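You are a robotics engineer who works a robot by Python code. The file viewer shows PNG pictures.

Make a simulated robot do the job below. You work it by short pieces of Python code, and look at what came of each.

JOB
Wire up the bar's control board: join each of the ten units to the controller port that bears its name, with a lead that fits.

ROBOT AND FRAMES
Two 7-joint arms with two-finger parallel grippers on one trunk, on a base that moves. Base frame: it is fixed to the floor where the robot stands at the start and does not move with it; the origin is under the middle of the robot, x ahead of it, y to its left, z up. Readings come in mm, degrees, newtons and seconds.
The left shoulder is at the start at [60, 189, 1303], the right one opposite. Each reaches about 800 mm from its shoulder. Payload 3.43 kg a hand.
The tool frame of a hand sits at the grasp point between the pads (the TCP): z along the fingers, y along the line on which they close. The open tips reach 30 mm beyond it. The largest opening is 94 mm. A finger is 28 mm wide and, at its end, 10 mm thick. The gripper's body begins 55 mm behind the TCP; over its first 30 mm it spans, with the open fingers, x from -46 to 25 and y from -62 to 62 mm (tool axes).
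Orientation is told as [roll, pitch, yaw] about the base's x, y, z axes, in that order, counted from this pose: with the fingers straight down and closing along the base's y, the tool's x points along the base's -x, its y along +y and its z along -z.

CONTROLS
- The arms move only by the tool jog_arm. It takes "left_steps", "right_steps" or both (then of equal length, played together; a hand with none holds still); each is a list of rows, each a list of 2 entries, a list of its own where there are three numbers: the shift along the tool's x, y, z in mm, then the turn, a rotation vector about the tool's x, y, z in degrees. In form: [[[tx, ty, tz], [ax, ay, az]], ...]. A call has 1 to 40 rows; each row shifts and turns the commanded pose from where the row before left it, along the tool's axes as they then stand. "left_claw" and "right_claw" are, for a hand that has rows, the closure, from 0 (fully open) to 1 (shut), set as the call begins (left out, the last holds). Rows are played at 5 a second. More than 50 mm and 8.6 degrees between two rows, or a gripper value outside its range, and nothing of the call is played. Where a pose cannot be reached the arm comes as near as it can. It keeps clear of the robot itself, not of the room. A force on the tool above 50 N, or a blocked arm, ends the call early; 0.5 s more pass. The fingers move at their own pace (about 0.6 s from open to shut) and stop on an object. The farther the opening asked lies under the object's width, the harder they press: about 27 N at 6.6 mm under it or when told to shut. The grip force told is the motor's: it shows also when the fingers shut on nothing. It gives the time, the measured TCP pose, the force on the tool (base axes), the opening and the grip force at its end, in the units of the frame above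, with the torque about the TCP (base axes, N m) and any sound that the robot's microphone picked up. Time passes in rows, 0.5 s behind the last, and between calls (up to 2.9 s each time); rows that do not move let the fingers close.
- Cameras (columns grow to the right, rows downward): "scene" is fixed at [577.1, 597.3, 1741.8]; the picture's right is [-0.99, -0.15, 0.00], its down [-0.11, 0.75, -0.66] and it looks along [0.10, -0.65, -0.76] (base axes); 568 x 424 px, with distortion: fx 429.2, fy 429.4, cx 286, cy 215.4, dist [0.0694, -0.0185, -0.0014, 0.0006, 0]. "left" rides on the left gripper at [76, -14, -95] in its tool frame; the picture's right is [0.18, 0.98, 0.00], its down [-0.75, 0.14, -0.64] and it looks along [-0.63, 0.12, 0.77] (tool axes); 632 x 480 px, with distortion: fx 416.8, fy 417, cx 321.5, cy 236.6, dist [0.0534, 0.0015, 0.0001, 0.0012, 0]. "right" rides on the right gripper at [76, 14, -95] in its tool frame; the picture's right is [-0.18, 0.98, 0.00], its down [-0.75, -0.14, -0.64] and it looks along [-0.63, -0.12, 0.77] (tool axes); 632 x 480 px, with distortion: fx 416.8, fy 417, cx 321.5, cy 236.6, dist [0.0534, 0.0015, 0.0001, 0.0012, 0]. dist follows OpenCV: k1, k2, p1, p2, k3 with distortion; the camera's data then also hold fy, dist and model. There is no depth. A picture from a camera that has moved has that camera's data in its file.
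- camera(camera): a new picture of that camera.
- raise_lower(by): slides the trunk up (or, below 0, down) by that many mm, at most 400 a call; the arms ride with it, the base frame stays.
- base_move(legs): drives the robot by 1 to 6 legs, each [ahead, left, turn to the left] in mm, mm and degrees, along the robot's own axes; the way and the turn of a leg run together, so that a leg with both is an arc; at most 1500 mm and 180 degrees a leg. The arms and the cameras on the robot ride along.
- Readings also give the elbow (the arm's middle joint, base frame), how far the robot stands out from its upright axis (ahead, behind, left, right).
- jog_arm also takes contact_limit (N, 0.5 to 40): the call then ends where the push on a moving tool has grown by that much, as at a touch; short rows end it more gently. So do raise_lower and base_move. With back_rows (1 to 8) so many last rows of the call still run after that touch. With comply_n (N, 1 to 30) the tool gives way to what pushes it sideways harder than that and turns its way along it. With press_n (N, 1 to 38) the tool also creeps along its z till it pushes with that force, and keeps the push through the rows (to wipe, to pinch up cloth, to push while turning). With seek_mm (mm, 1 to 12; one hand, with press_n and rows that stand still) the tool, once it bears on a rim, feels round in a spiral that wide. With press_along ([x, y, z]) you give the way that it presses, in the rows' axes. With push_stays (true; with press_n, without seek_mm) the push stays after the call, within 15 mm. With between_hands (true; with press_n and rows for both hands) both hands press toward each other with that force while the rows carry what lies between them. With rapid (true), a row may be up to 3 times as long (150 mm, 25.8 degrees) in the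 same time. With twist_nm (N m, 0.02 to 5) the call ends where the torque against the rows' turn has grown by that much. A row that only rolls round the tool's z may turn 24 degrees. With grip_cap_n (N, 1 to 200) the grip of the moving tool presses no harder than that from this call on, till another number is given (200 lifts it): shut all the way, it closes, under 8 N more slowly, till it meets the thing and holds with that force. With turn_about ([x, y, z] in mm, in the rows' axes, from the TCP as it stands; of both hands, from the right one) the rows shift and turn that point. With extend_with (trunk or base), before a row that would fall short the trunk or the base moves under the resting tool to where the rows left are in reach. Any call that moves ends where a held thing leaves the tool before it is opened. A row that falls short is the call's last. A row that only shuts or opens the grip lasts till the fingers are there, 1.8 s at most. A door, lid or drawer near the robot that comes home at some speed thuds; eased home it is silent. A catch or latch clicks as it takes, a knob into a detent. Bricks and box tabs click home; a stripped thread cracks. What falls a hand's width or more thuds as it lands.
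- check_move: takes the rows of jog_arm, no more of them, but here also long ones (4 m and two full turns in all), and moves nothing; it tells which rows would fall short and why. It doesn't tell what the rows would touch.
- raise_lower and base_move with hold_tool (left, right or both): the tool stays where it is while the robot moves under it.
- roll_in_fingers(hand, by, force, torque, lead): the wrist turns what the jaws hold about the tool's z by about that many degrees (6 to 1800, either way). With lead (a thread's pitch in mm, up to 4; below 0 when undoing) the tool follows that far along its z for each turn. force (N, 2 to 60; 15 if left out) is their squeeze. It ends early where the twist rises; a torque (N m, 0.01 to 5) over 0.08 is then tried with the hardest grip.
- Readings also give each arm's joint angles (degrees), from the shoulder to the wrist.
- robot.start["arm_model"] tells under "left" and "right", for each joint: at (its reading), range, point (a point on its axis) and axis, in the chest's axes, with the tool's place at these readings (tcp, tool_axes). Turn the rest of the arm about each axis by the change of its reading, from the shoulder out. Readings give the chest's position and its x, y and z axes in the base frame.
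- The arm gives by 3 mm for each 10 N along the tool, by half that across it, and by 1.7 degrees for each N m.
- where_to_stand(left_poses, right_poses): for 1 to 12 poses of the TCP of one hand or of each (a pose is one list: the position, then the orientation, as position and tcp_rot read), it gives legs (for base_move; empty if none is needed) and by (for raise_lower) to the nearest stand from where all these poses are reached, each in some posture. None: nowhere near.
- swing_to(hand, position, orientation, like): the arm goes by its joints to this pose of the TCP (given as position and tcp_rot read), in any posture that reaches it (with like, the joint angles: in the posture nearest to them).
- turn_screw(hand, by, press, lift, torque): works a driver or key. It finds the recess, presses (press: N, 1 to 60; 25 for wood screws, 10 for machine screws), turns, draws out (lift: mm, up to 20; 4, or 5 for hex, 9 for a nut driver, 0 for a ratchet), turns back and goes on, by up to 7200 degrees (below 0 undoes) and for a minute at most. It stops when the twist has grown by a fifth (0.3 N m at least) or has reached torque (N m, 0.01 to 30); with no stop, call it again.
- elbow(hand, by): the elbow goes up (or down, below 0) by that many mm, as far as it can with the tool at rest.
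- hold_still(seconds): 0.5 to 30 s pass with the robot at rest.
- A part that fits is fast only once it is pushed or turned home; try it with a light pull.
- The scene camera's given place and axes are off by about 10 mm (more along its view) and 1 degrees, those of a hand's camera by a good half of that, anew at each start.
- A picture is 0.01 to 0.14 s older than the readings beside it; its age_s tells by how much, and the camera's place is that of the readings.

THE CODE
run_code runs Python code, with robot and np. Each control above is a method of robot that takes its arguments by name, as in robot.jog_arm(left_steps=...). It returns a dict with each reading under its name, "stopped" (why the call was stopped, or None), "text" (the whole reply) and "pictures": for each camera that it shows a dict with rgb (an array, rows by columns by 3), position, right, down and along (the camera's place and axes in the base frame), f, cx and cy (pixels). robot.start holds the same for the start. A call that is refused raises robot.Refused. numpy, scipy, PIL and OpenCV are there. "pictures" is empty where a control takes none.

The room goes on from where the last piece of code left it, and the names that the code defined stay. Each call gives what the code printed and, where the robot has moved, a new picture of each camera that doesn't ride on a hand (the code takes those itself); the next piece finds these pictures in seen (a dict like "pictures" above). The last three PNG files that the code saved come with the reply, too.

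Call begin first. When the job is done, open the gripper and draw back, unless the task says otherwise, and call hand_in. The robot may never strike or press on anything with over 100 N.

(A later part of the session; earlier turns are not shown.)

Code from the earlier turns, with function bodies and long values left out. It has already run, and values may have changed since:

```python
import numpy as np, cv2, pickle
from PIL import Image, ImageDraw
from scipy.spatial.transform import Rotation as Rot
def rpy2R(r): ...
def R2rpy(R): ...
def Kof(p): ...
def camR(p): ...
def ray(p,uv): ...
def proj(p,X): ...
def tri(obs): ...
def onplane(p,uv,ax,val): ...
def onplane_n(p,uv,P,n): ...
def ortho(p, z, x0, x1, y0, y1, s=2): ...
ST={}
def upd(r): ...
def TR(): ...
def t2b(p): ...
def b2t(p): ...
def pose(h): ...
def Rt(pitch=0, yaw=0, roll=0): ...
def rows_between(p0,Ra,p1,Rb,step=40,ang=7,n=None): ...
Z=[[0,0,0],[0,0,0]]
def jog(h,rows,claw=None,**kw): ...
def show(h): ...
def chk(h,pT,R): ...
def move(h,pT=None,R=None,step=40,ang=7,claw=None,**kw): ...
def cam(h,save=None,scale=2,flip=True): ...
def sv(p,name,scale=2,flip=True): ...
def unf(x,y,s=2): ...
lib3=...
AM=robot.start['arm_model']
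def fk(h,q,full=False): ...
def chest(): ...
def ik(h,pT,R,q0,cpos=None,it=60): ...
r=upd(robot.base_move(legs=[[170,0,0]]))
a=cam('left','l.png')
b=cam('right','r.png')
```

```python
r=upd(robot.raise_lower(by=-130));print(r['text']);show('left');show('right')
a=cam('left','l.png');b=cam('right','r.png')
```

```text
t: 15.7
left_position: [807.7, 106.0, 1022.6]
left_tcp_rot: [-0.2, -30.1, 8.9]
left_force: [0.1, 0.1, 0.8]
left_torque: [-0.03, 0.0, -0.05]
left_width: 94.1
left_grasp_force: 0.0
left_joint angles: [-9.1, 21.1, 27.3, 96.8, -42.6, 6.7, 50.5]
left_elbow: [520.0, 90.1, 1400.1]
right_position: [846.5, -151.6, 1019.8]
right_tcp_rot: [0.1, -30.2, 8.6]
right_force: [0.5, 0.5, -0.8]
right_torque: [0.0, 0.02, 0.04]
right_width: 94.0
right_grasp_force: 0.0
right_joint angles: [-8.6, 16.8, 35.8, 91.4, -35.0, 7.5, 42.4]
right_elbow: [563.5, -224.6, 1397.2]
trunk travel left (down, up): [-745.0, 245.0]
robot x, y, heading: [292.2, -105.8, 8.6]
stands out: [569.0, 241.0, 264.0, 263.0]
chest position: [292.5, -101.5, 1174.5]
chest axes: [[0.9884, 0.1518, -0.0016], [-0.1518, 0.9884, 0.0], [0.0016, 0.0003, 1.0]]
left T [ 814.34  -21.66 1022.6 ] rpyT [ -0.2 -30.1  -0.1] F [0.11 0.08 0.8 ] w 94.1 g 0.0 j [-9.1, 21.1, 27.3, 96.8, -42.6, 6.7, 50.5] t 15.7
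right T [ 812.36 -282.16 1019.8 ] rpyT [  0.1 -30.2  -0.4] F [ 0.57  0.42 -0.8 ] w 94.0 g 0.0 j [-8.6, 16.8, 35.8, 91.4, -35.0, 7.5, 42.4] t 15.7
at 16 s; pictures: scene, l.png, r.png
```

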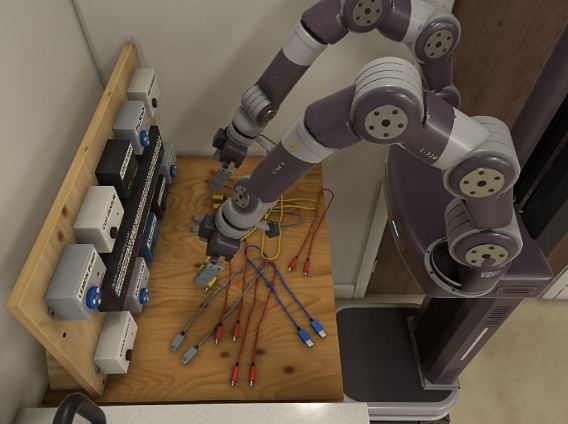

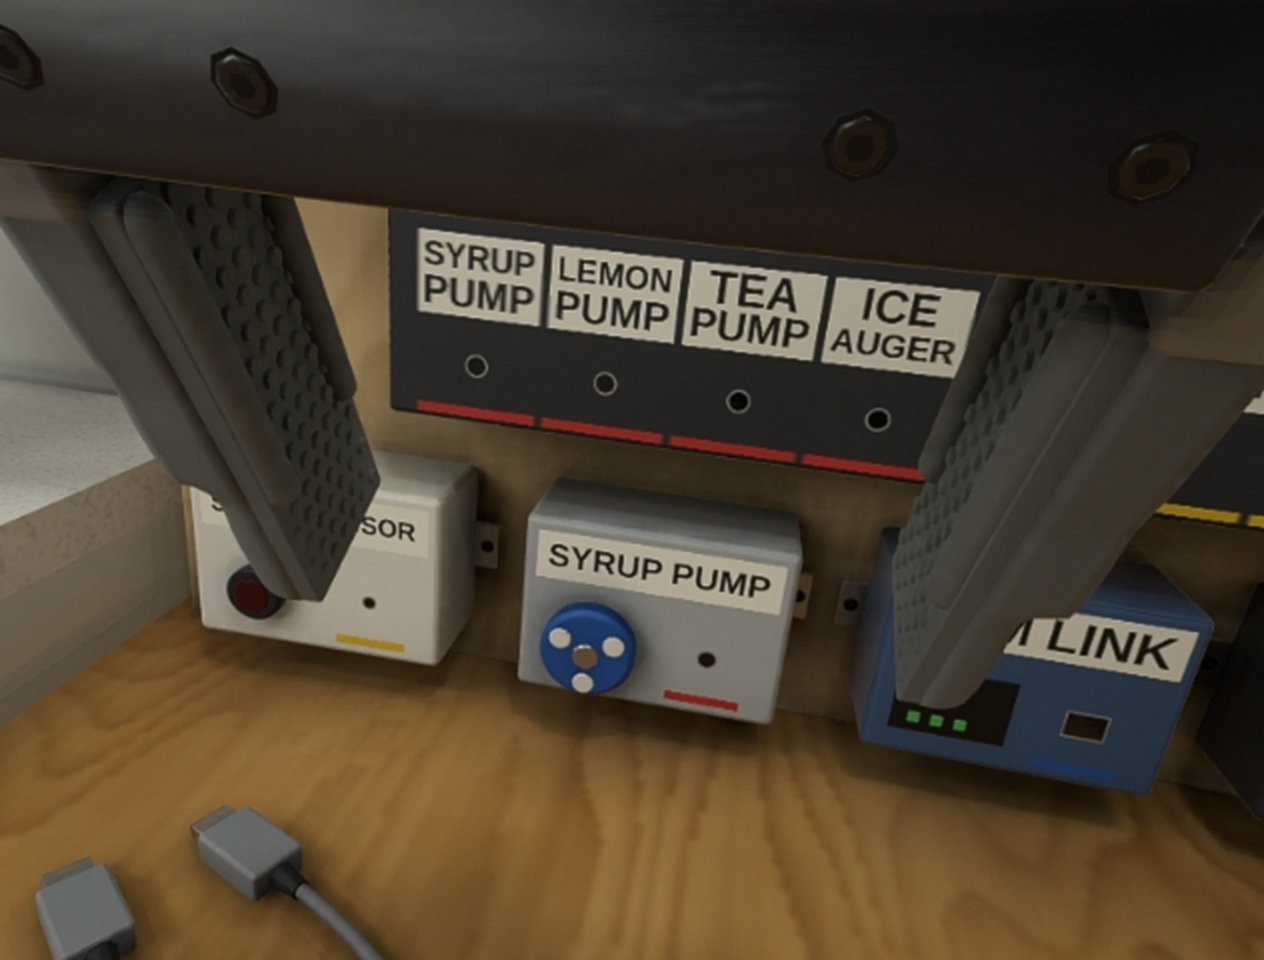

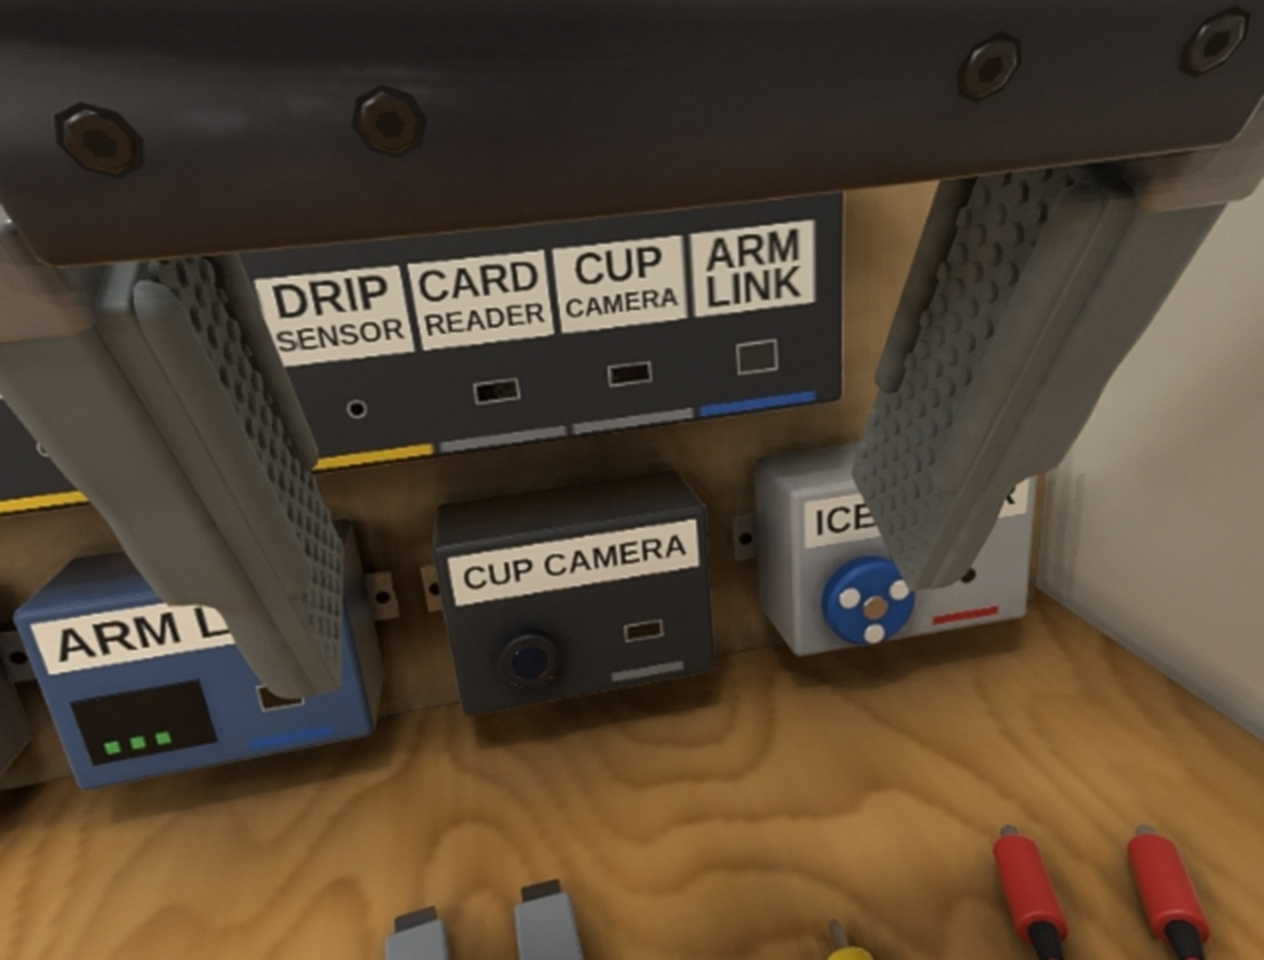

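```python
CAL={'left':[a],'right':[b]}
move('right',[720,-340,1100],Rt(20))
PL=[([850,60,1000],(35,0,0)),([850,20,1060],(45,20,0)),([840,-60,1130],(45,-20,0)),([860,40,1150],(30,0,20)),([850,-100,1030],(20,0,-20)),([800,-100,980],(35,25,0)),([800,0,990],(10,-25,0)),([760,30,1050],(0,0,0)),([700,0,1080],(-15,0,0)),([750,-60,1060],(15,35,10))]
for p,o in PL:
    R=Rt(*o);t=chk('left',p,R)
    if 'every row' not in t: print(p,o,t);continue
    move('left',p,R);jog('left',[Z]);show('left');CAL['left'].append(cam('left'))
move('left',[720,50,1100],Rt(20))
def sheet(ps,name,cols=4,s=0.75):
    w,h=int(632*s),int(480*s);rows=(len(ps)+cols-1)//cols
    I=Image.new('RGB',(w*cols,h*rows))
    for i,p in enumerate(ps): I.paste(Image.fromarray(p['rgb']).resize((w,h),Image.LANCZOS).rotate(180),((i%cols)*w,(i//cols)*h))
    I.save(name)
sheet(CAL['left'],'sh.png')
```

```text
off by [-1.79 -0.95 -3.3 ] 0.2 | t: 17.2 left_position: [808.5, 104.8, 1021.1] left_tcp_rot: [-0.2, -30.0, 9.0] left_force: [0.1, 0.7, 0.1] left_torque: [-0.01, 0.02, 0.02] left_width: 94.1 left_grasp_force: 0.1 left_joint angles: [-9.1, 21.3, 27.3, 96.6, -42.6, 6.7, 50.5] left_elbow: [523.6, 89.8, 1403.3] right_position: [762.7, -
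  off by [-0.19  2.33  3.1 ] 0.1 | t: 18.4 left_position: [829.6, 194.5, 1003.1] left_tcp_rot: [-0.1, -35.0, 9.0] left_force: [-0.3, 0.1, -0.7] left_torque: [-0.02, 0.0, 0.0] left_width: 94.1 left_grasp_force: 0.0 left_joint angles: [3.5, 26.1, 29.4, 91.2, -47.8, -2.6, 45.1] left_elbow: [536.2, 138.5, 1380.5] right_position: [763.0, 
left T [ 850.25   62.56 1003.1 ] rpyT [ -0.1 -35.   -0. ] F [0.06 0.4  0.4 ] w 94.1 g 0.0 j [3.5, 26.1, 29.6, 91.0, -47.8, -2.6, 45.0] t 18.6
  off by [ 0.74 -1.66 -3.1 ] 0.1 | t: 20.4 left_position: [837.4, 151.2, 1056.9] left_tcp_rot: [0.2, -45.0, 28.9] left_force: [0.3, 0.0, 1.1] left_torque: [-0.03, -0.02, 0.02] left_width: 94.1 left_grasp_force: 0.2 left_joint angles: [-10.5, -5.4, 82.0, 49.2, -59.2, 25.0, 79.4] left_elbow: [471.4, 87.0, 1331.1] right_position: [763.0
left T [ 850.76   18.44 1056.9 ] rpyT [  0.2 -45.   19.9] F [-0.95 -0.25 -0.2 ] w 94.1 g 0.1 j [-10.5, -5.4, 82.0, 49.2, -59.2, 25.0, 79.4] t 21.1
left T [ 838.14  -62.48 1130.2 ] rpyT [  0.3 -45.3 -20.4] F [-0.53 -0.12  0.6 ] w 94.1 g 0.1 j [-8.0, 27.5, -7.9, 117.2, -79.8, -8.4, 71.1] t 23.4
[860, 40, 1150] (30, 0, 20) left hand would fall short: row 1, 2, 3, 4, 5 (row 1: the arm can't take that pose from this posture; short by 7.0 mm and 2.0 degrees; another posture of the arm reaches the last pose; with extend_with the robot looks for a place from which the rows are in reach)
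  off by [-2.51  2.52  3.2 ] 0.3 | t: 25.0 left_position: [852.3, 36.3, 1033.2] left_tcp_rot: [-21.3, -18.5, 16.2] left_force: [-0.6, -0.5, 0.7] left_torque: [0.02, 0.03, -0.01] left_width: 94.1 left_grasp_force: 0.0 left_joint angles: [-9.0, 47.2, -11.3, 100.6, -141.1, -24.9, 160.0] left_elbow: [561.2, 92.3, 1385.0] right_position: 
left T [ 847.73  -97.82 1033.7 ] rpyT [-21.3 -18.5   7.2] F [ 1.33  0.09 -0.1 ] w 94.1 g 0.0 j [-9.0, 47.3, -11.4, 100.5, -141.1, -24.9, 159.9] t 25.4
[800, -100, 980] (35, 25, 0) left hand would fall short: row 2, 3, 4, 5, 6 (row 2: joint 7 at its end (1 is at the shoulder); short by 10.0 mm and 6.0 degrees; another posture of the arm reaches the last pose; with extend_with the robot looks for a place from which the rows are in reach)
[800, 0, 990] (10, -25, 0) left hand would fall short: row 5 (row 5: joint 3, 5 at its end (1 is at the shoulder); short by 21.0 mm and 7.0 degrees; another posture of the arm reaches the last pose; with extend_with the robot looks for a place from which the rows are in reach)
[760, 30, 1050] (0, 0, 0) left hand would fall short: row 3, 4, 5 (row 3: joint 3, 5, 7 at its end (1 is at the shoulder); short by 20.0 mm and 4.0 degrees; another posture of the arm reaches the last pose; with extend_with the robot looks for a place from which the rows are in reach)
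[700, 0, 1080] (-15, 0, 0) left hand would fall short: row 2, 3, 4, 5, 6 (row 2: joint 7 at its end (1 is at the shoulder); short by 16.0 mm and 4.0 degrees; the last pose is in reach with the trunk moved by 100.0 mm; with extend_with the robot looks for a place from which the rows are in reach)
[750, -60, 1060] (15, 35, 10) left hand would fall short: row 1, 2, 3, 4, 5, 6, 7 (row 1: joint 7 at its end (1 is at the shoulder); short by 5.0 mm and 2.0 degrees; another posture of the arm reaches the last pose; with extend_with the robot looks for a place from which the rows are in reach)
  off by [ 43.46 -46.39 -27.2 ] 6.7 | t: 26.8 left_position: [753.5, 123.0, 1072.8] left_tcp_rot: [-7.1, -19.9, 11.3] left_force: [-0.4, 0.8, -0.6] left_torque: [0.0, 0.0, 0.0] left_width: 94.1 left_grasp_force: 0.1 left_joint angles: [-2.0, 28.0, -9.1, 121.4, -163.3, -20.0, 168.6] left_elbow: [476.8, 111.8, 1451.9] left hand out of rea
at 27 s; pictures: scene, sh.png
```

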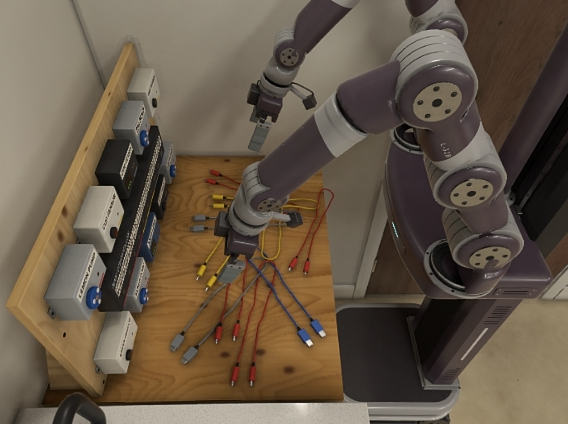

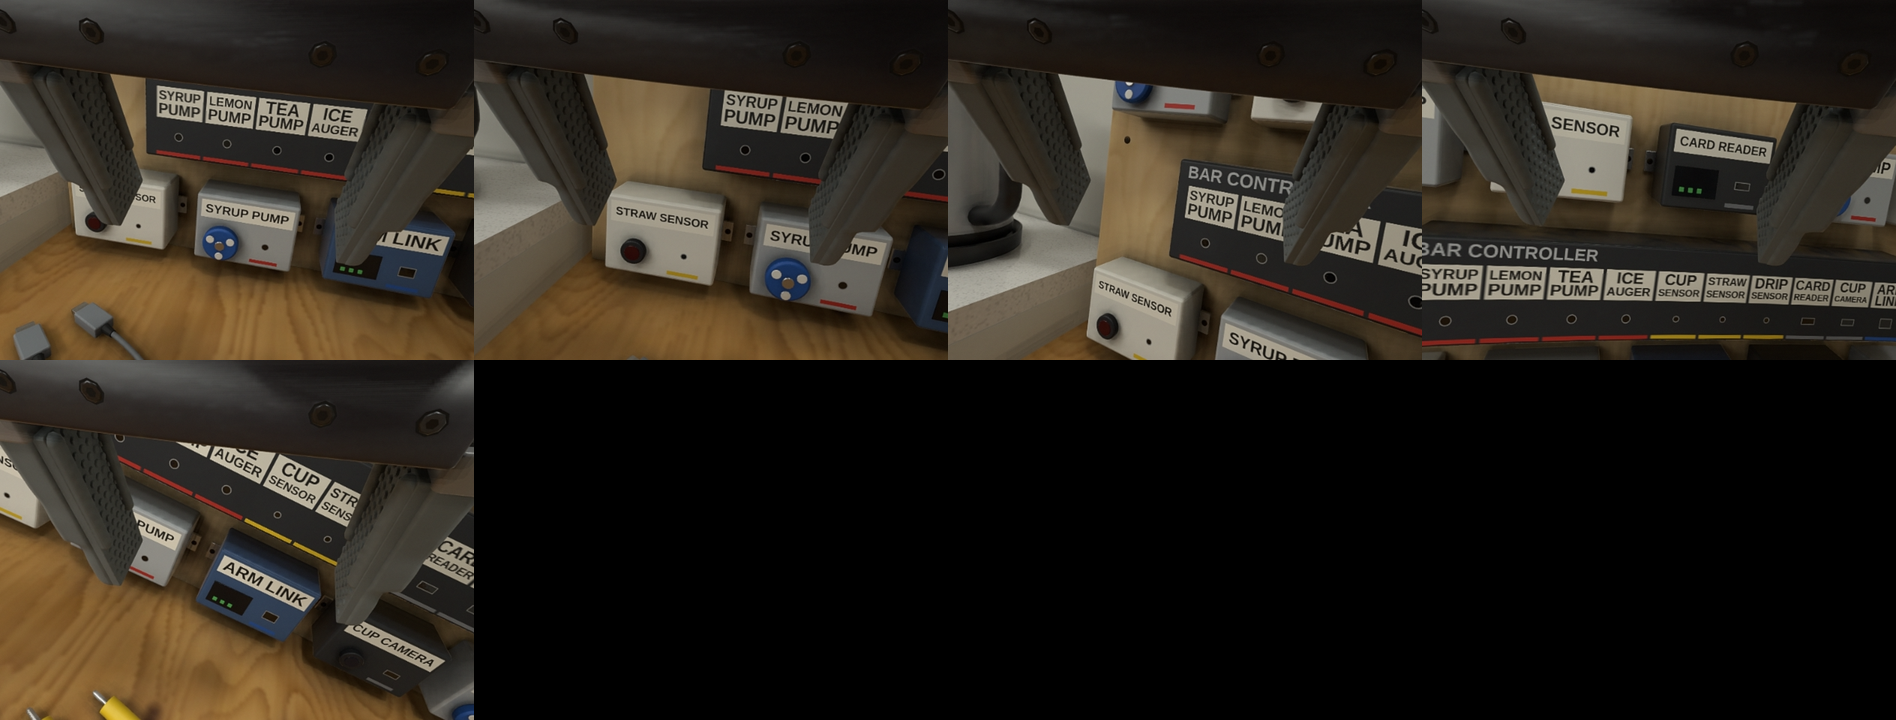

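```python
show('left');show('right')
def ikbest(h,pT,R,cpos=None,n=6):
    best=None;rg=np.array(AM[h]['range'])
    for q0 in ([0,20,30,80,0,30,0],[0,40,10,60,0,40,0],[0,10,60,60,0,30,0]):
        q,e=ik(h,pT,R,q0,cpos)
        if e<2e-3:
            m=min((q-rg[:,0]).min(),(rg[:,1]-q).min(),q[5])
            if best is None or m>best[1]: best=(q,m)
    return best
for cz in (1120,1050,980):
    for pt,o in (([870,-90,885],(30,0)),([935,-300,925],(30,0)),([935,-170,1023],(30,0)),([935,-300,1145],(30,0)),([700,-300,1050],(30,0)),([780,100,885],(30,80)),([610,60,885],(30,125))):
        bq=ikbest('right',pt,Rt(*o),[275,-148,cz]);print(cz,pt,o,None if bq is None else (bq[0].round(),round(bq[1])))
```

```text
left T [ 763.46    3.61 1072.8 ] rpyT [ -7.1 -19.9   2.3] F [-0.27  0.85 -0.6 ] w 94.1 g 0.1 j [-2.0, 28.0, -9.1, 121.4, -163.3, -20.0, 168.6] t 26.8
right T [ 719.36 -340.73 1096.1 ] rpyT [ -0.1 -19.9  -0.2] F [0.11 0.08 0.2 ] w 94.0 g 0.1 j [0.3, 10.2, 7.5, 120.4, 0.3, 21.9, -0.8] t 26.8
1120 [870, -90, 885] (30, 0) (array([-30.,  46.,  35.,  52., -36.,  25.,  59.]), 25)
1120 [935, -300, 925] (30, 0) (array([-4., 37., 49., 37., -5., 27.,  8.]), 27)
1120 [935, -170, 1023] (30, 0) (array([-19.,  46.,  12.,  57., -15.,  37.,  29.]), 18)
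1120 [935, -300, 1145] (30, 0) (array([-4., 37.,  6., 58., -3., 49.,  5.]), 6)
1120 [700, -300, 1050] (30, 0) (array([ -8., -11.,  34., 116., -20.,  12.,  26.]), 7)
1120 [780, 100, 885] (30, 80) (array([-38.,  62.,  18.,  44.,  34.,  37., -66.]), 18)
1120 [610, 60, 885] (30, 125) (array([ -43.,   37.,   41.,   62.,   44.,   45., -116.]), 10)
1050 [870, -90, 885] (30, 0) (array([-30.,  43.,  22.,  64., -31.,  29.,  54.]), 26)
1050 [935, -300, 925] (30, 0) (array([-4., 38., 24., 60., -5., 28.,  8.]), 27)
1050 [935, -170, 1023] (30, 0) (array([-19.,  44.,   7.,  54., -13.,  47.,  25.]), 8)
1050 [935, -300, 1145] (30, 0) None
1050 [700, -300, 1050] (30, 0) (array([ -8., -14.,  24., 114.,  -9.,  26.,  15.]), 4)
1050 [780, 100, 885] (30, 80) (array([-38.,  55.,  15.,  49.,  30.,  42., -61.]), 13)
1050 [610, 60, 885] (30, 125) (array([ -43.,   31.,   34.,   69.,   40.,   50., -110.]), 5)
980 [870, -90, 885] (30, 0) (array([-30.,  38.,  17.,  65., -25.,  36.,  47.]), 19)
980 [935, -300, 925] (30, 0) (array([-4., 37., 13., 64., -4., 36.,  7.]), 19)
980 [935, -170, 1023] (30, 0) None
980 [935, -300, 1145] (30, 0) None
980 [700, -300, 1050] (30, 0) (array([ -8., -15.,  17., 108.,  -6.,  40.,  12.]), 3)
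980 [780, 100, 885] (30, 80) (array([-38.,  51.,  10.,  49.,  26.,  49., -56.]), 6)
980 [610, 60, 885] (30, 125) (array([ -43.,   41.,   -4.,   92.,   38.,   53., -106.]), 2)
at 27 s; pictures: none, as the robot has not moved
```

```python
def swing(h,pT,R,like=None):
    if like is None:
        bq=ikbest(h,pT,R); like=bq[0]
    r=upd(robot.swing_to(hand=h,position=t2b(pT).tolist(),orientation=R2rpy(R).tolist(),like=[float(x) for x in like]))
    if r['stopped']: print('STOPPED',r['stopped'])
    return r
r=swing('left',[780,20,1130],Rt(15));show('left')
r=upd(robot.raise_lower(by=-70));print(b2t(chest()[0]));show('left')
PL=[([800,0,990],(10,-25,0)),([760,30,1050],(0,0,0)),([700,0,1080],(-15,0,0)),([750,-60,1060],(15,35,10)),([860,40,1130],(25,0,20)),([870,-20,1120],(30,0,0)),([880,100,1125],(30,0,0)),([880,-30,990],(25,0,0))]
for p,o in PL:
    R=Rt(*o);t=chk('left',p,R)
    if 'every row' not in t: print(p,o,t);continue
    move('left',p,R);jog('left',[Z]);show('left');CAL['left'].append(cam('left'))
move('left',[740,70,1060],Rt(10));show('left')
sheet(CAL['left'][5:],'sh.png')
```

```text
left T [ 780.29   19.68 1133.2 ] rpyT [ -0.2 -15.    0.3] F [1.43 0.08 1.  ] w 94.1 g 0.0 j [-2.7, 21.0, 1.7, 101.2, -0.9, 41.0, 3.9] t 30.8
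[ 272.6  -147.36 1100.1 ]
left T [ 780.16   18.89 1060.6 ] rpyT [ -0.2 -14.9   0.3] F [-0.49  0.08 -0.6 ] w 94.1 g 0.0 j [-2.7, 20.9, 2.0, 101.0, -1.0, 41.1, 3.9] t 32.2
left T [799.4    1.67 989.6 ] rpyT [  0.2 -10.1 -25.2] F [-0.54 -0.83  0.3 ] w 94.1 g 0.0 j [-2.9, 31.6, 4.8, 94.7, 5.7, 39.5, -26.3] t 33.9
[760, 30, 1050] (0, 0, 0) left hand would fall short: row 4 (row 4: joint 3, 6 at its end (1 is at the shoulder); short by 11.0 mm and 4.0 degrees; the last pose is in reach with the trunk moved by 50.0 mm; with extend_with the robot looks for a place from which the rows are in reach)
[700, 0, 1080] (-15, 0, 0) left hand would fall short: row 3, 4, 5, 6 (row 3: joint 6 at its end (1 is at the shoulder); short by 11.0 mm and 3.0 degrees; the last pose is in reach with the trunk moved by 150.0 mm; with extend_with the robot looks for a place from which the rows are in reach)
[750, -60, 1060] (15, 35, 10) left hand would fall short: row 9 (row 9: joint 6 at its end (1 is at the shoulder); short by 12.0 mm and 7.0 degrees; another posture of the arm reaches the last pose; with extend_with the robot looks for a place from which the rows are in reach)
  off by [ 2.31 -2.94 -3.  ] 0.2 | t: 35.2 left_position: [845.9, 171.5, 1127.0] left_tcp_rot: [21.7, -23.5, -0.1] left_force: [0.2, -1.0, 0.1] left_torque: [0.0, 0.0, 0.02] left_width: 94.1 left_grasp_force: 0.1 left_joint angles: [-8.3, 28.9, -1.5, 83.2, -28.9, 49.6, 19.2] left_elbow: [501.7, 91.5, 1364.7] right_position: [761.5, -
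left T [ 862.41   37.04 1126.7 ] rpyT [ 21.8 -23.4  -9.2] F [ 0.66 -0.31  0.3 ] w 94.1 g 0.0 j [-8.4, 28.8, -1.4, 83.3, -29.0, 49.5, 19.3] t 35.5
  off by [-2.7  1.6  2. ] 0.5 | t: 36.6 left_position: [859.5, 117.5, 1122.0] left_tcp_rot: [0.4, -30.0, 9.1] left_force: [-0.1, -0.2, 0.2] left_torque: [0.02, 0.0, 0.03] left_width: 94.1 left_grasp_force: 0.1 left_joint angles: [-7.6, 26.3, -0.3, 86.2, -7.0, 38.3, 12.4] left_elbow: [492.2, 92.4, 1369.2] right_position: [761.7, -2
left T [ 867.17  -18.58 1121.9 ] rpyT [  0.3 -30.    0.1] F [ 0.03  0.2  -0.7 ] w 94.1 g 0.1 j [-7.6, 26.3, -0.3, 86.3, -6.8, 38.2, 12.2] t 36.9
  off by [ 0.54 -2.85  2.1 ] 0.3 | t: 38.1 left_position: [854.5, 233.7, 1127.1] left_tcp_rot: [-0.2, -29.8, 9.0] left_force: [0.1, 0.2, 0.2] left_torque: [-0.04, 0.02, 0.02] left_width: 94.1 left_grasp_force: 0.0 left_joint angles: [7.9, 28.7, -0.8, 81.9, 6.1, 40.7, -11.2] left_elbow: [497.0, 140.6, 1365.0] right_position: [761.5, -
left T [ 880.57   97.35 1126.9 ] rpyT [ -0.2 -29.8   0. ] F [ 0.52  0.73 -0.5 ] w 94.1 g 0.0 j [7.8, 28.6, -0.8, 82.0, 6.0, 40.7, -11.1] t 38.4
  off by [-1.67  5.19 -0.5 ] 0.4 | t: 40.0 left_position: [871.4, 112.9, 989.5] left_tcp_rot: [0.3, -25.2, 9.0] left_force: [-0.1, -1.0, 0.0] left_torque: [-0.01, 0.0, 0.01] left_width: 94.1 left_grasp_force: 0.1 left_joint angles: [-8.2, 36.4, 7.5, 85.2, -8.8, 26.2, 15.4] left_elbow: [550.1, 93.4, 1320.5] right_position: [763.1, -22
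left T [878.38 -25.12 989.3 ] rpyT [  0.3 -25.2  -0. ] F [0.15 0.28 0.  ] w 94.1 g 0.1 j [-8.1, 36.4, 7.5, 85.2, -8.7, 26.1, 15.3] t 40.4
  off by [ 2.39  2.56 -2.1 ] 0.3 | t: 41.9 left_position: [721.9, 187.8, 1057.9] left_tcp_rot: [-0.2, -10.0, 8.8] left_force: [0.7, 0.3, -0.4] left_torque: [0.02, 0.02, 0.0] left_width: 94.1 left_grasp_force: 0.1 left_joint angles: [5.2, 15.2, 6.8, 103.2, 1.5, 44.8, -6.1] left_elbow: [451.0, 125.7, 1390.1] right_position: [763.4, -22
left T [ 742.39   72.56 1057.9 ] rpyT [ -0.2 -10.   -0.2] F [ 0.74  0.19 -0.4 ] w 94.1 g 0.1 j [5.2, 15.2, 6.8, 103.2, 1.5, 44.8, -6.1] t 41.9
at 42 s; pictures: scene, sh.png
```

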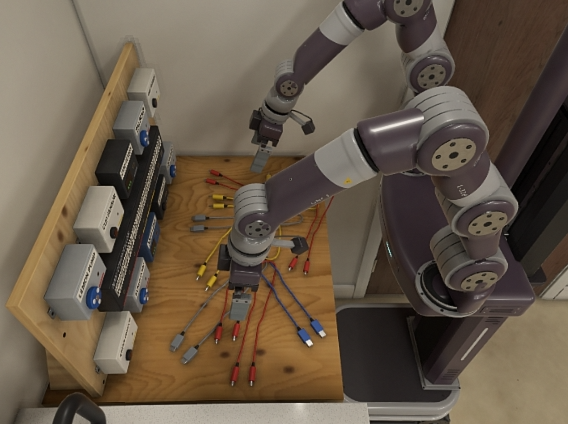

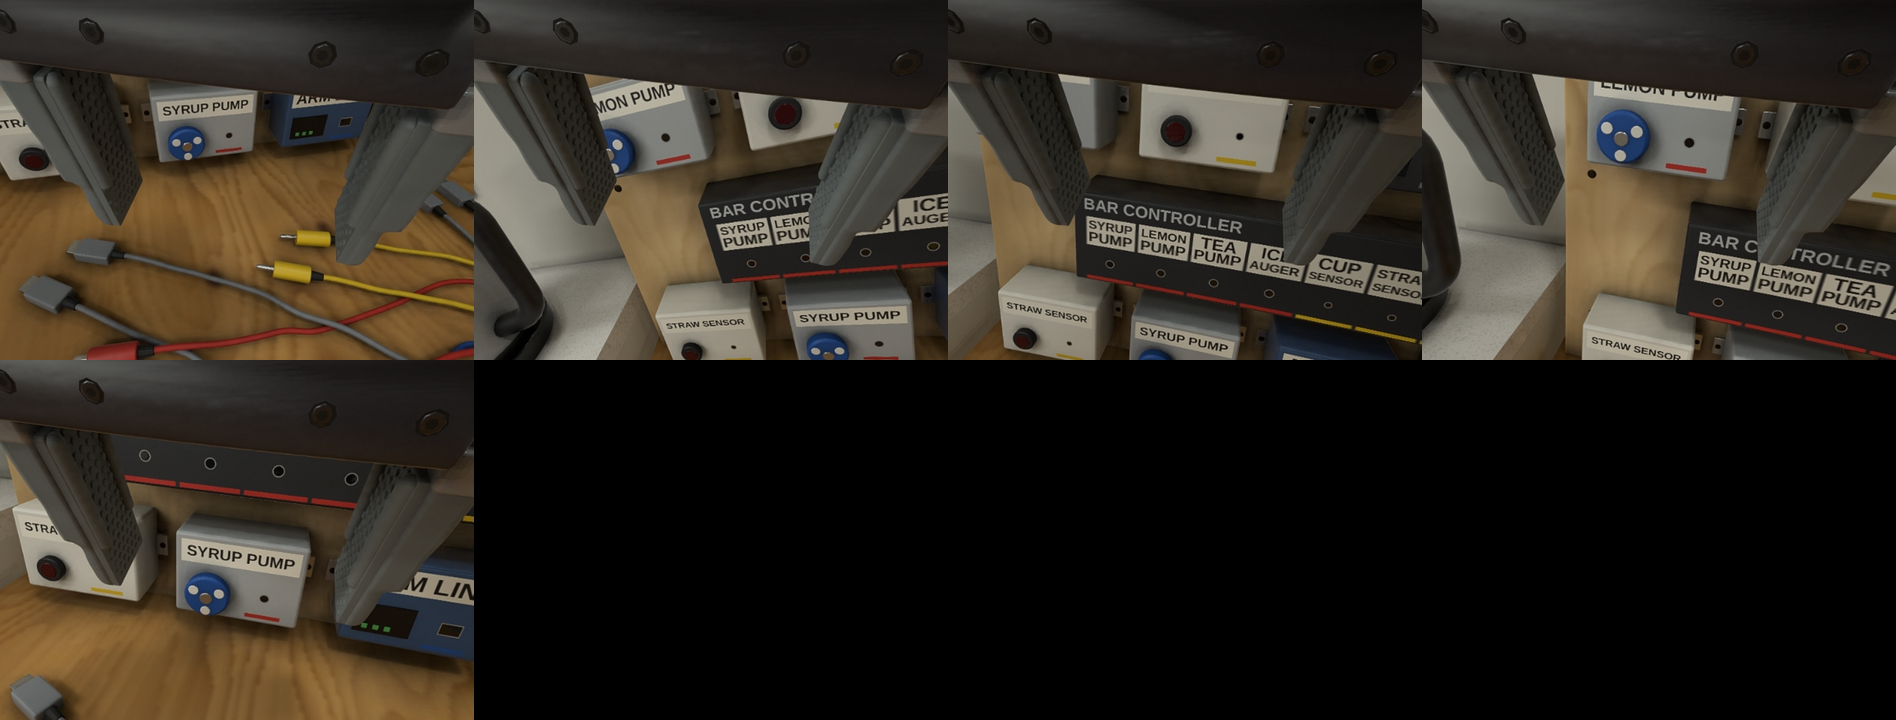

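```python
PL=[([850,-340,1000],(30,0,0)),([850,-310,1060],(35,-20,0)),([840,-240,1120],(35,20,0)),([860,-330,1130],(28,0,-20)),([875,-370,1120],(30,0,0)),([875,-240,1120],(30,0,0)),([850,-200,1030],(20,0,20)),([810,-200,980],(25,-25,0)),([800,-300,990],(10,25,0)),([880,-280,990],(25,0,0)),([880,-170,1010],(28,0,0)),([870,-370,960],(25,0,0))]
for p,o in PL:
    R=Rt(*o);t=chk('right',p,R)
    if 'every row' not in t: print(p,o,t);continue
    move('right',p,R);jog('right',[Z]);show('right');CAL['right'].append(cam('right'))
move('right',[760,-330,1040],Rt(10));show('right')
sheet(CAL['right'][1:],'sh.png')
```

```text
off by [0.35 1.71 2.7 ] 0.5 | t: 43.1 left_position: [722.3, 187.7, 1057.6] left_tcp_rot: [0.0, -9.9, 8.9] left_force: [-0.5, -0.7, 0.7] left_torque: [0.01, 0.0, -0.01] left_width: 94.1 left_grasp_force: 0.0 left_joint angles: [5.1, 15.1, 6.8, 103.3, 1.3, 45.0, -5.9] left_elbow: [451.0, 125.7, 1390.1] right_position: [892.8, -20
right T [ 850.18 -338.06 1002.7 ] rpyT [  0.4 -29.8  -0.3] F [ 0.05 -0.31  0.3 ] w 94.0 g 0.2 j [0.2, 29.7, 5.5, 99.8, 1.9, 15.1, -2.1] t 43.5
right T [ 848.37 -308.61 1058.4 ] rpyT [  0.1 -35.2 -19.7] F [ 0.41  0.04 -0.8 ] w 94.0 g 0.1 j [-9.6, 23.2, 8.0, 96.4, -39.6, 25.9, 61.0] t 44.8
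right T [ 839.47 -241.39 1118.2 ] rpyT [ -0.2 -35.   20.3] F [-0.58  0.19  0.1 ] w 94.0 g 0.0 j [-8.2, 20.7, 0.4, 97.1, 14.7, 28.0, -23.1] t 47.3
  off by [-0.26 -2.08  2.3 ] 0.3 | t: 48.9 left_position: [721.8, 188.2, 1058.8] left_tcp_rot: [0.0, -9.9, 8.9] left_force: [0.1, -0.2, 0.0] left_torque: [0.02, 0.03, -0.01] left_width: 94.1 left_grasp_force: 0.0 left_joint angles: [5.2, 15.1, 6.8, 103.2, 1.3, 45.0, -6.0] left_elbow: [451.0, 125.7, 1390.1] right_position: [901.1, -19
right T [ 860.15 -332.04 1132.  ] rpyT [-22.6 -26.2  10.2] F [ 0.16  0.99 -0.4 ] w 94.0 g 0.1 j [-9.1, 27.1, -1.7, 86.5, -31.4, 45.9, 21.6] t 49.2
right T [ 874.58 -370.07 1117.8 ] rpyT [  0.2 -29.9  -0.2] F [-0.56 -0.32  0.5 ] w 94.0 g 0.0 j [4.0, 28.3, -1.8, 85.9, 3.5, 37.6, -6.2] t 51.5
  off by [1.92 1.69 2.6 ] 0.2 | t: 52.9 left_position: [721.4, 188.7, 1057.8] left_tcp_rot: [0.0, -9.9, 8.9] left_force: [-0.7, 0.1, -0.8] left_torque: [-0.01, 0.0, 0.02] left_width: 94.1 left_grasp_force: 0.1 left_joint angles: [5.2, 15.1, 6.8, 103.2, 1.3, 45.0, -6.0] left_elbow: [451.0, 125.7, 1390.1] right_position: [903.4, -98
right T [ 877.1  -238.44 1122.6 ] rpyT [  0.1 -30.   -0.3] F [-0.18  0.13 -0.3 ] w 94.0 g 0.1 j [-12.8, 30.1, -1.8, 82.0, -9.6, 40.7, 18.4] t 53.1
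  off by [-2.7  -2.84 -3.6 ] 0.3 | t: 54.4 left_position: [721.6, 188.7, 1057.7] left_tcp_rot: [0.0, -9.9, 8.9] left_force: [1.2, -0.1, 0.1] left_torque: [0.05, -0.01, -0.03] left_width: 94.1 left_grasp_force: 0.0 left_joint angles: [5.2, 15.1, 6.8, 103.3, 1.3, 45.0, -6.0] left_elbow: [451.0, 125.7, 1390.1] right_position: [868.6, -6
right T [ 847.16 -201.81 1025.1 ] rpyT [ 21.  -18.9  -6.8] F [ 0.15 -0.33  0.4 ] w 94.0 g 0.0 j [-9.0, 32.3, 5.5, 88.1, 28.7, 33.6, -9.3] t 54.7
right T [ 811.2  -199.35  981.8 ] rpyT [ -0.2 -24.6 -25.2] F [0.15 0.28 0.1 ] w 94.0 g 0.0 j [-23.7, 32.5, 9.0, 92.1, -33.8, 34.2, 74.7] t 56.6
right T [ 799.61 -301.3   992.4 ] rpyT [  0.1 -10.2  25.2] F [-0.08  0.11  0.2 ] w 94.0 g 0.0 j [-2.7, 31.9, 4.3, 94.3, 6.3, 40.2, -27.2] t 58.8
right T [ 880.45 -278.66  988.2 ] rpyT [  0.1 -25.1  -0. ] F [-0.58  0.19  1.  ] w 94.0 g 0.1 j [-7.4, 38.4, 4.5, 86.0, -6.6, 26.3, 12.3] t 60.6
  off by [ 1.11 -0.94 -5.2 ] 0.3 | t: 61.8 left_position: [721.5, 189.8, 1058.0] left_tcp_rot: [0.0, -9.9, 8.9] left_force: [0.5, 0.3, 0.0] left_torque: [0.01, -0.02, 0.01] left_width: 94.1 left_grasp_force: 0.1 left_joint angles: [5.2, 15.1, 6.8, 103.3, 1.3, 45.0, -6.0] left_elbow: [451.0, 125.7, 1390.1] right_position: [897.0, -31.
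right T [ 881.11 -170.94 1004.8 ] rpyT [ -0.2 -27.9   0. ] F [-1.07  0.27 -0.2 ] w 94.0 g 0.1 j [-20.5, 40.4, 3.8, 80.0, -18.9, 30.6, 34.5] t 62.3
  off by [-2.67  0.87  4.7 ] 0.3 | t: 64.0 left_position: [721.4, 189.7, 1058.0] left_tcp_rot: [0.0, -9.9, 8.9] left_force: [0.3, -0.5, -0.2] left_torque: [0.0, -0.02, -0.02] left_width: 94.1 left_grasp_force: 0.0 left_joint angles: [5.2, 15.1, 6.8, 103.3, 1.3, 45.0, -6.0] left_elbow: [451.0, 125.7, 1390.1] right_position: [914.4, -2
right T [ 867.52 -369.26  964.6 ] rpyT [  0.1 -25.    0.1] F [ 0.32 -0.56  0.2 ] w 94.0 g 0.1 j [4.0, 36.5, 8.6, 89.4, 5.5, 20.5, -9.1] t 64.3
right T [ 760.72 -332.09 1040.1 ] rpyT [ -0.2 -10.3   0.2] F [ 0.17 -0.23  0.4 ] w 94.0 g 0.0 j [-1.0, 19.9, 6.0, 101.2, -0.4, 42.4, 0.9] t 65.6
at 66 s; pictures: scene, sh.png
```

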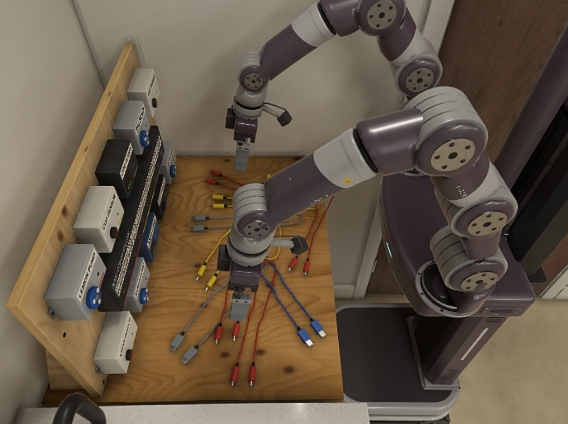

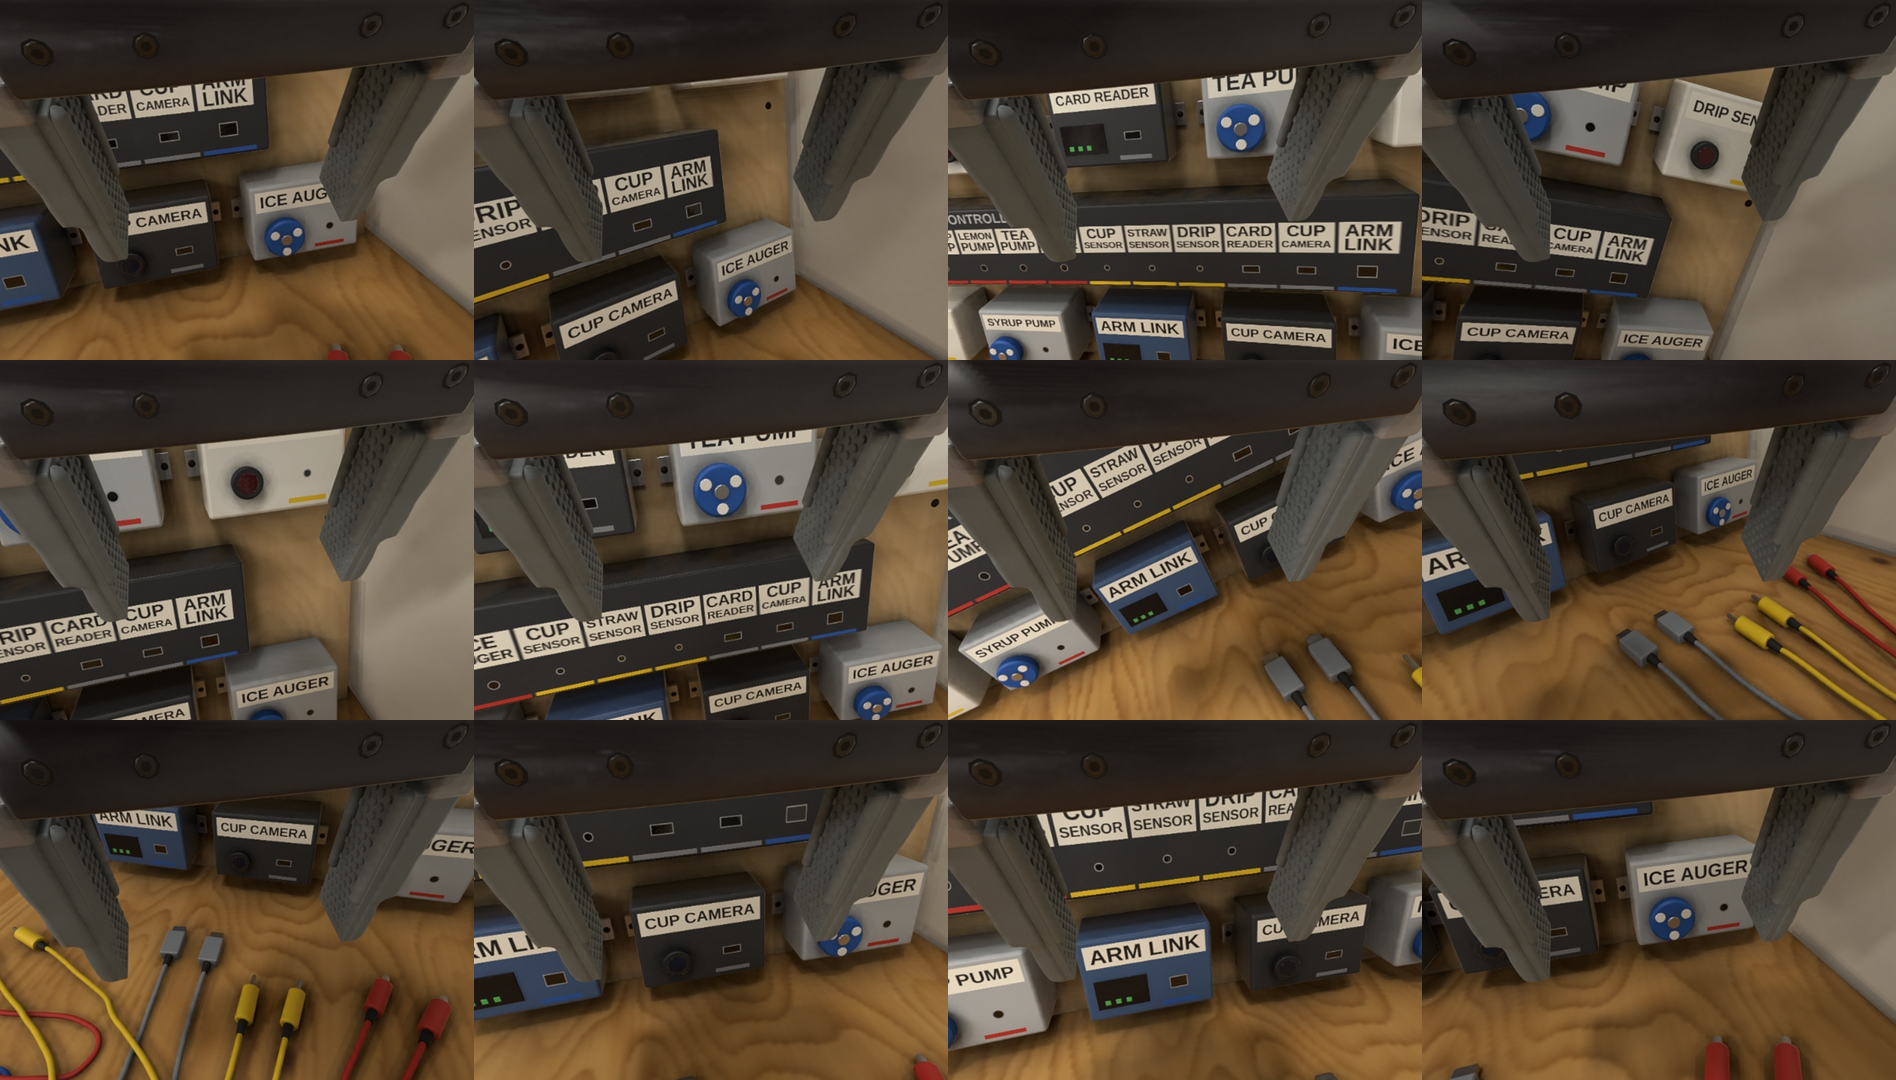

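```python
from scipy.optimize import least_squares
from scipy.sparse import lil_matrix
def fmask(poly_flipped2):
    m=np.zeros((960,1264),np.uint8);cv2.fillPoly(m,[np.array(poly_flipped2,np.int32)],255)
    m=cv2.resize(m,(632,480),interpolation=cv2.INTER_NEAREST)[::-1,::-1].copy();return m
MO={'left':fmask([(0,225),(165,490),(215,520),(270,610),(325,612),(392,482),(365,385),(305,205),(990,285),(912,465),(882,570),(890,715),(970,718),(1030,635),(1080,625),(1264,380),(1264,960),(0,960)]),
    'right':fmask([(0,350),(155,612),(205,618),(265,705),(348,700),(355,540),(325,455),(250,262),(935,195),(868,380),(845,470),(912,600),(965,595),(1020,490),(1065,478),(1235,215),(1264,200),(1264,960),(0,960)])}
NOM={}
for h,sg in(('left',1),('right',-1)):
    p=CAL[h][3];NOM[h]=(p['R'].T@(p['position']-p['tcp']),p['R'].T@camR(p));print(h,NOM[h])
for h in CAL:
    print([np.round(p['R'].T@(p['position']-p['tcp']),1).tolist() for p in CAL[h][:5]])
def rect(p,u,v0,v1,z0,z1,s=2,img=None,interp=cv2.INTER_CUBIC):
    vs=v1-np.arange(int((v1-v0)*s))/s;zs=z1-np.arange(int((z1-z0)*s))/s
    V,Zz=np.meshgrid(vs,zs);P=np.stack([np.full_like(V,u),V,Zz],-1).reshape(-1,3)@TR().T
    uv=fproj(p,P).reshape(V.shape+(2,)).astype(np.float32)
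    return cv2.remap(p['rgb'] if img is None else img,uv[...,0],uv[...,1],interp)
def cproj(Xc,p):
    z=np.maximum(Xc[...,2],1e-3);x=Xc[...,0]/z;y=Xc[...,1]/z;k1,k2,p1,p2,k3=p['dist'];r2=np.minimum(x*x+y*y,4)
    f=1+k1*r2+k2*r2*r2
    return np.stack([p['f']*(x*f+2*p1*x*y+p2*(r2+2*x*x))+p['cx'],p['fy']*(y*f+p1*(r2+2*y*y)+2*p2*x*y)+p['cy']],-1)
def fproj(p,X): return cproj((np.array(X,float)-p['position'])@camR(p),p)
V0,V1,Z0,Z1=-500,200,860,1200
views=CAL['left']+CAL['right']
sift=cv2.SIFT_create(contrastThreshold=0.03)
FE=[]
for p in views:
    g=cv2.cvtColor(rect(p,968,V0,V1,Z0,Z1),cv2.COLOR_RGB2GRAY);m=cv2.erode(rect(p,968,V0,V1,Z0,Z1,img=MO[p['name']],interp=cv2.INTER_NEAREST),np.ones((11,11)))
    kp=sift.detect(g,m);seen_=set();k2=[]
    for k in kp:
        key=(round(k.pt[0],1),round(k.pt[1],1))
        if key in seen_ or k.size>25: continue
        seen_.add(key);k.angle=0;k2.append(k)
    kp,de=sift.compute(g,k2);xy=np.array([k.pt for k in kp])-0.25
    PT=np.c_[np.full(len(xy),968),V1-xy[:,0]/2,Z1-xy[:,1]/2]
    FE.append((PT,fproj(p,PT@TR().T),de))
print([len(f[0]) for f in FE])
par={}
def find(x):
    while par.setdefault(x,x)!=x: x=par[x]
    return x
for i in range(len(views)):
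    for j in range(i):
        A,B=FE[i],FE[j];D=np.linalg.norm(A[0][:,None]-B[0][None],axis=2)
        dd=np.sqrt(np.maximum((A[2]**2).sum(1)[:,None]+(B[2]**2).sum(1)[None]-2*A[2]@B[2].T,0));dd[D>14]=1e4
        m=dd.argmin(1);ok=(dd.argmin(0)[m]==np.arange(len(m)))&(dd.min(1)<200)
        ia=np.where(ok)[0];ib=m[ok]
        if len(ia)<10: continue
        H,inl=cv2.estimateAffine2D(A[0][ia,1:].astype(np.float32),B[0][ib,1:].astype(np.float32),ransacReprojThreshold=0.6)
        if inl.sum()<8: continue
        for x,y in zip(ia[inl[:,0]>0],ib[inl[:,0]>0]): par[find((i,x))]=find((j,y))
tr={}
for k in list(par): tr.setdefault(find(k),[]).append(k)
TRK=[t for t in tr.values() if len(t)>=3 and len(set(i for i,_ in t))==len(t)]
print(len(TRK),np.bincount([i for t in TRK for i,_ in t],minlength=len(views)))
```

```text
left (array([ 74.96, -14.55, -96.44]), array([[ 0.19, -0.75, -0.63],
       [ 0.98,  0.14,  0.12],
       [-0.  , -0.64,  0.77]]))
right (array([ 74.88,  14.84, -95.58]), array([[-0.19, -0.75, -0.63],
       [ 0.98, -0.14, -0.12],
       [-0.  , -0.64,  0.77]]))
[[76.9, -16.4, -95.6], [76.5, -15.7, -95.2], [76.4, -15.1, -94.2], [75.0, -14.6, -96.4], [76.2, -14.4, -92.6]]
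[[76.9, 14.8, -94.7], [77.2, 12.8, -95.5], [76.5, 14.0, -93.7], [74.9, 14.8, -95.6], [77.1, 15.0, -95.1]]
[698, 369, 534, 1213, 585, 170, 672, 1111, 668, 321, 706, 413, 490, 1244, 617, 646, 1079, 529, 341, 214, 340, 524, 206]
1458 [367 206 297 736 389  88 331 576 304 122 431 224 302 791 360 343 600 330 185 156 167 317  95]
at 66 s; pictures: none, as the robot has not moved
```

```python
import time
nv=len(views);nt=len(TRK)
oi=np.array([i for t in TRK for i,_ in t]);ot=np.array([k for k,t in enumerate(TRK) for _ in t]);ouv=np.array([FE[i][1][x] for t in TRK for i,x in t])
P0=np.array([np.mean([FE[i][0][x] for i,x in t],0) for t in TRK])
hid=np.array([0 if p['name']=='left' else 1 for p in views])
CP=np.array([TR().T@p['position'] for p in views]);CR=np.array([TR().T@camR(p) for p in views])
def cams(x):
    he=x[:12].reshape(2,6);dv=x[12:12+6*nv].reshape(nv,6)
    Rr=CR@Rot.from_rotvec(np.radians(he[hid,3:]+dv[:,3:])).as_matrix()
    C=CP+np.einsum('nij,nj->ni',CR,he[hid,:3])+dv[:,:3]
    return C,Rr,he,dv
def res(x):
    C,Rr,he,dv=cams(x);P=x[12+6*nv:].reshape(-1,3)
    Xc=np.einsum('nji,nj->ni',Rr[oi],P[ot]-C[oi]);e=(cproj(Xc,views[0])-ouv)/0.3
    e=e/np.sqrt(np.sqrt(1+(e**2).sum(1,keepdims=True)/2))
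    return np.r_[e.ravel(),(dv/[.8,.8,.8,.15,.15,.15]).ravel(),(he/[5,5,5,.7,.7,.7]).ravel()]
from scipy.sparse import csr_matrix
from scipy.sparse.linalg import spsolve
import scipy.sparse as sp
def jac(x):
    r0=res(x);no=len(oi);I=[];J=[];V=[]
    rowsv=np.repeat(oi,2);rowst=np.repeat(ot,2);ar=np.arange(2*no)
    for k in range(12):
        d=x.copy();d[k]+=1e-4;g=(res(d)-r0)/1e-4;nz=np.nonzero(g)[0];I+=[nz];J+=[np.full(len(nz),k)];V+=[g[nz]]
    for k in range(6):
        d=x.copy();d[12+k:12+6*nv:6]+=1e-4;g=(res(d)-r0)/1e-4
        I+=[ar,2*no+6*np.arange(nv)+k];J+=[12+6*rowsv+k,12+6*np.arange(nv)+k];V+=[g[:2*no],g[2*no+6*np.arange(nv)+k]]
    for k in range(3):
        d=x.copy();d[12+6*nv+k::3]+=1e-4;g=(res(d)-r0)/1e-4
        I+=[ar];J+=[12+6*nv+3*rowst+k];V+=[g[:2*no]]
    return csr_matrix((np.concatenate(V),(np.concatenate(I),np.concatenate(J))),shape=(len(r0),len(x))),r0
x=np.r_[np.zeros(12+6*nv),P0.ravel()];lam=1e-2
for it in range(25):
    J,r0=jac(x);H=(J.T@J).tocsc()
    for _ in range(6):
        dx=spsolve(H+lam*sp.eye(len(x)).tocsc(),-J.T@r0)
        if (res(x+dx)**2).sum()<(r0**2).sum(): x=x+dx;lam/=3;break
        lam*=10
C,Rr,he,dv=cams(x);P=x[12+6*nv:].reshape(-1,3)
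e=cproj(np.einsum('nji,nj->ni',Rr[oi],P[ot]-C[oi]),views[0])-ouv
print('med px',np.median(np.linalg.norm(e,axis=1)));print(he);print(dv);print(dv.std(0))
H=(J.T@J).tocsc();cov=np.array([spsolve(H,np.eye(len(x),1,-k)[:,0])[k] for k in range(12)]);print(np.sqrt(cov))
ok=abs(P[:,0]-968)<3
for _ in range(4):
    A=np.c_[np.ones(len(P)),P[:,1]+150,P[:,2]-1000];co=np.linalg.lstsq(A[ok],P[ok,0],rcond=None)[0];rs=P[:,0]-A@co;ok=abs(rs)<1
print(co[0],np.degrees(co[1:]),ok.sum(),rs[ok].std())
for z0,z1 in((860,960),(980,1070),(1090,1200)):
    m=ok&(P[:,2]>z0)&(P[:,2]<z1);print(z0,np.median(rs[m]),m.sum())
```

```text
med px 0.12510769815610806
[[ 1.34 -2.72 -0.58  0.46  0.07 -0.04]
 [ 2.86 -5.13 -0.78  0.16 -0.48  0.17]]
[[ 1.09  0.28 -0.24 -0.01 -0.01 -0.03]
 [-0.35  0.43  0.13  0.05  0.09 -0.06]
 [ 0.45 -0.2   0.3  -0.03 -0.01  0.07]
 [-0.26 -1.14 -0.35  0.11  0.02  0.01]
 [-1.25  0.24  1.16 -0.13 -0.18  0.01]
 [-0.85  0.21  0.05 -0.01 -0.09 -0.14]
 [-0.89  0.83  0.33  0.15  0.02  0.06]
 [ 0.67 -0.34  0.44  0.01 -0.05 -0.  ]
 [ 0.91  0.12 -1.01 -0.08  0.16  0.02]
 [ 0.32  0.44  0.09 -0.04  0.06  0.07]
 [ 0.03  0.09  0.8   0.02 -0.02  0.01]
 [ 0.34  0.56 -0.17  0.01  0.01  0.04]
 [ 0.29  0.08  1.06  0.01 -0.   -0.  ]
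 [ 0.79 -0.28 -0.87 -0.02 -0.04  0.04]
 [ 1.05 -0.93 -0.32 -0.01  0.07 -0.05]
 [ 1.32 -0.23 -0.89 -0.03  0.04  0.04]
 [-0.74 -0.33 -0.54  0.05 -0.05  0.06]
 [-1.17 -0.8   0.71  0.08 -0.11  0.02]
 [-0.37  0.75  0.08 -0.04 -0.03 -0.12]
 [ 0.61 -0.03  0.08 -0.09  0.08  0.01]
 [-0.2   0.8   0.23  0.   -0.05 -0.01]
 [-1.61  0.68 -0.22 -0.02 -0.01 -0.05]
 [ 0.24 -0.03  0.19  0.05  0.09  0.02]]
[0.8  0.53 0.56 0.06 0.07 0.05]
[0.76 0.86 0.77 0.11 0.11 0.1  0.74 0.89 0.77 0.11 0.11 0.1 ]
971.152986288266 [0.06 0.23] 1402 0.2142842475975366
860 0.03300842723507458 470
980 -0.00558568777819346 901
1090 0.6136350844384424 3
at 66 s; pictures: none, as the robot has not moved
```

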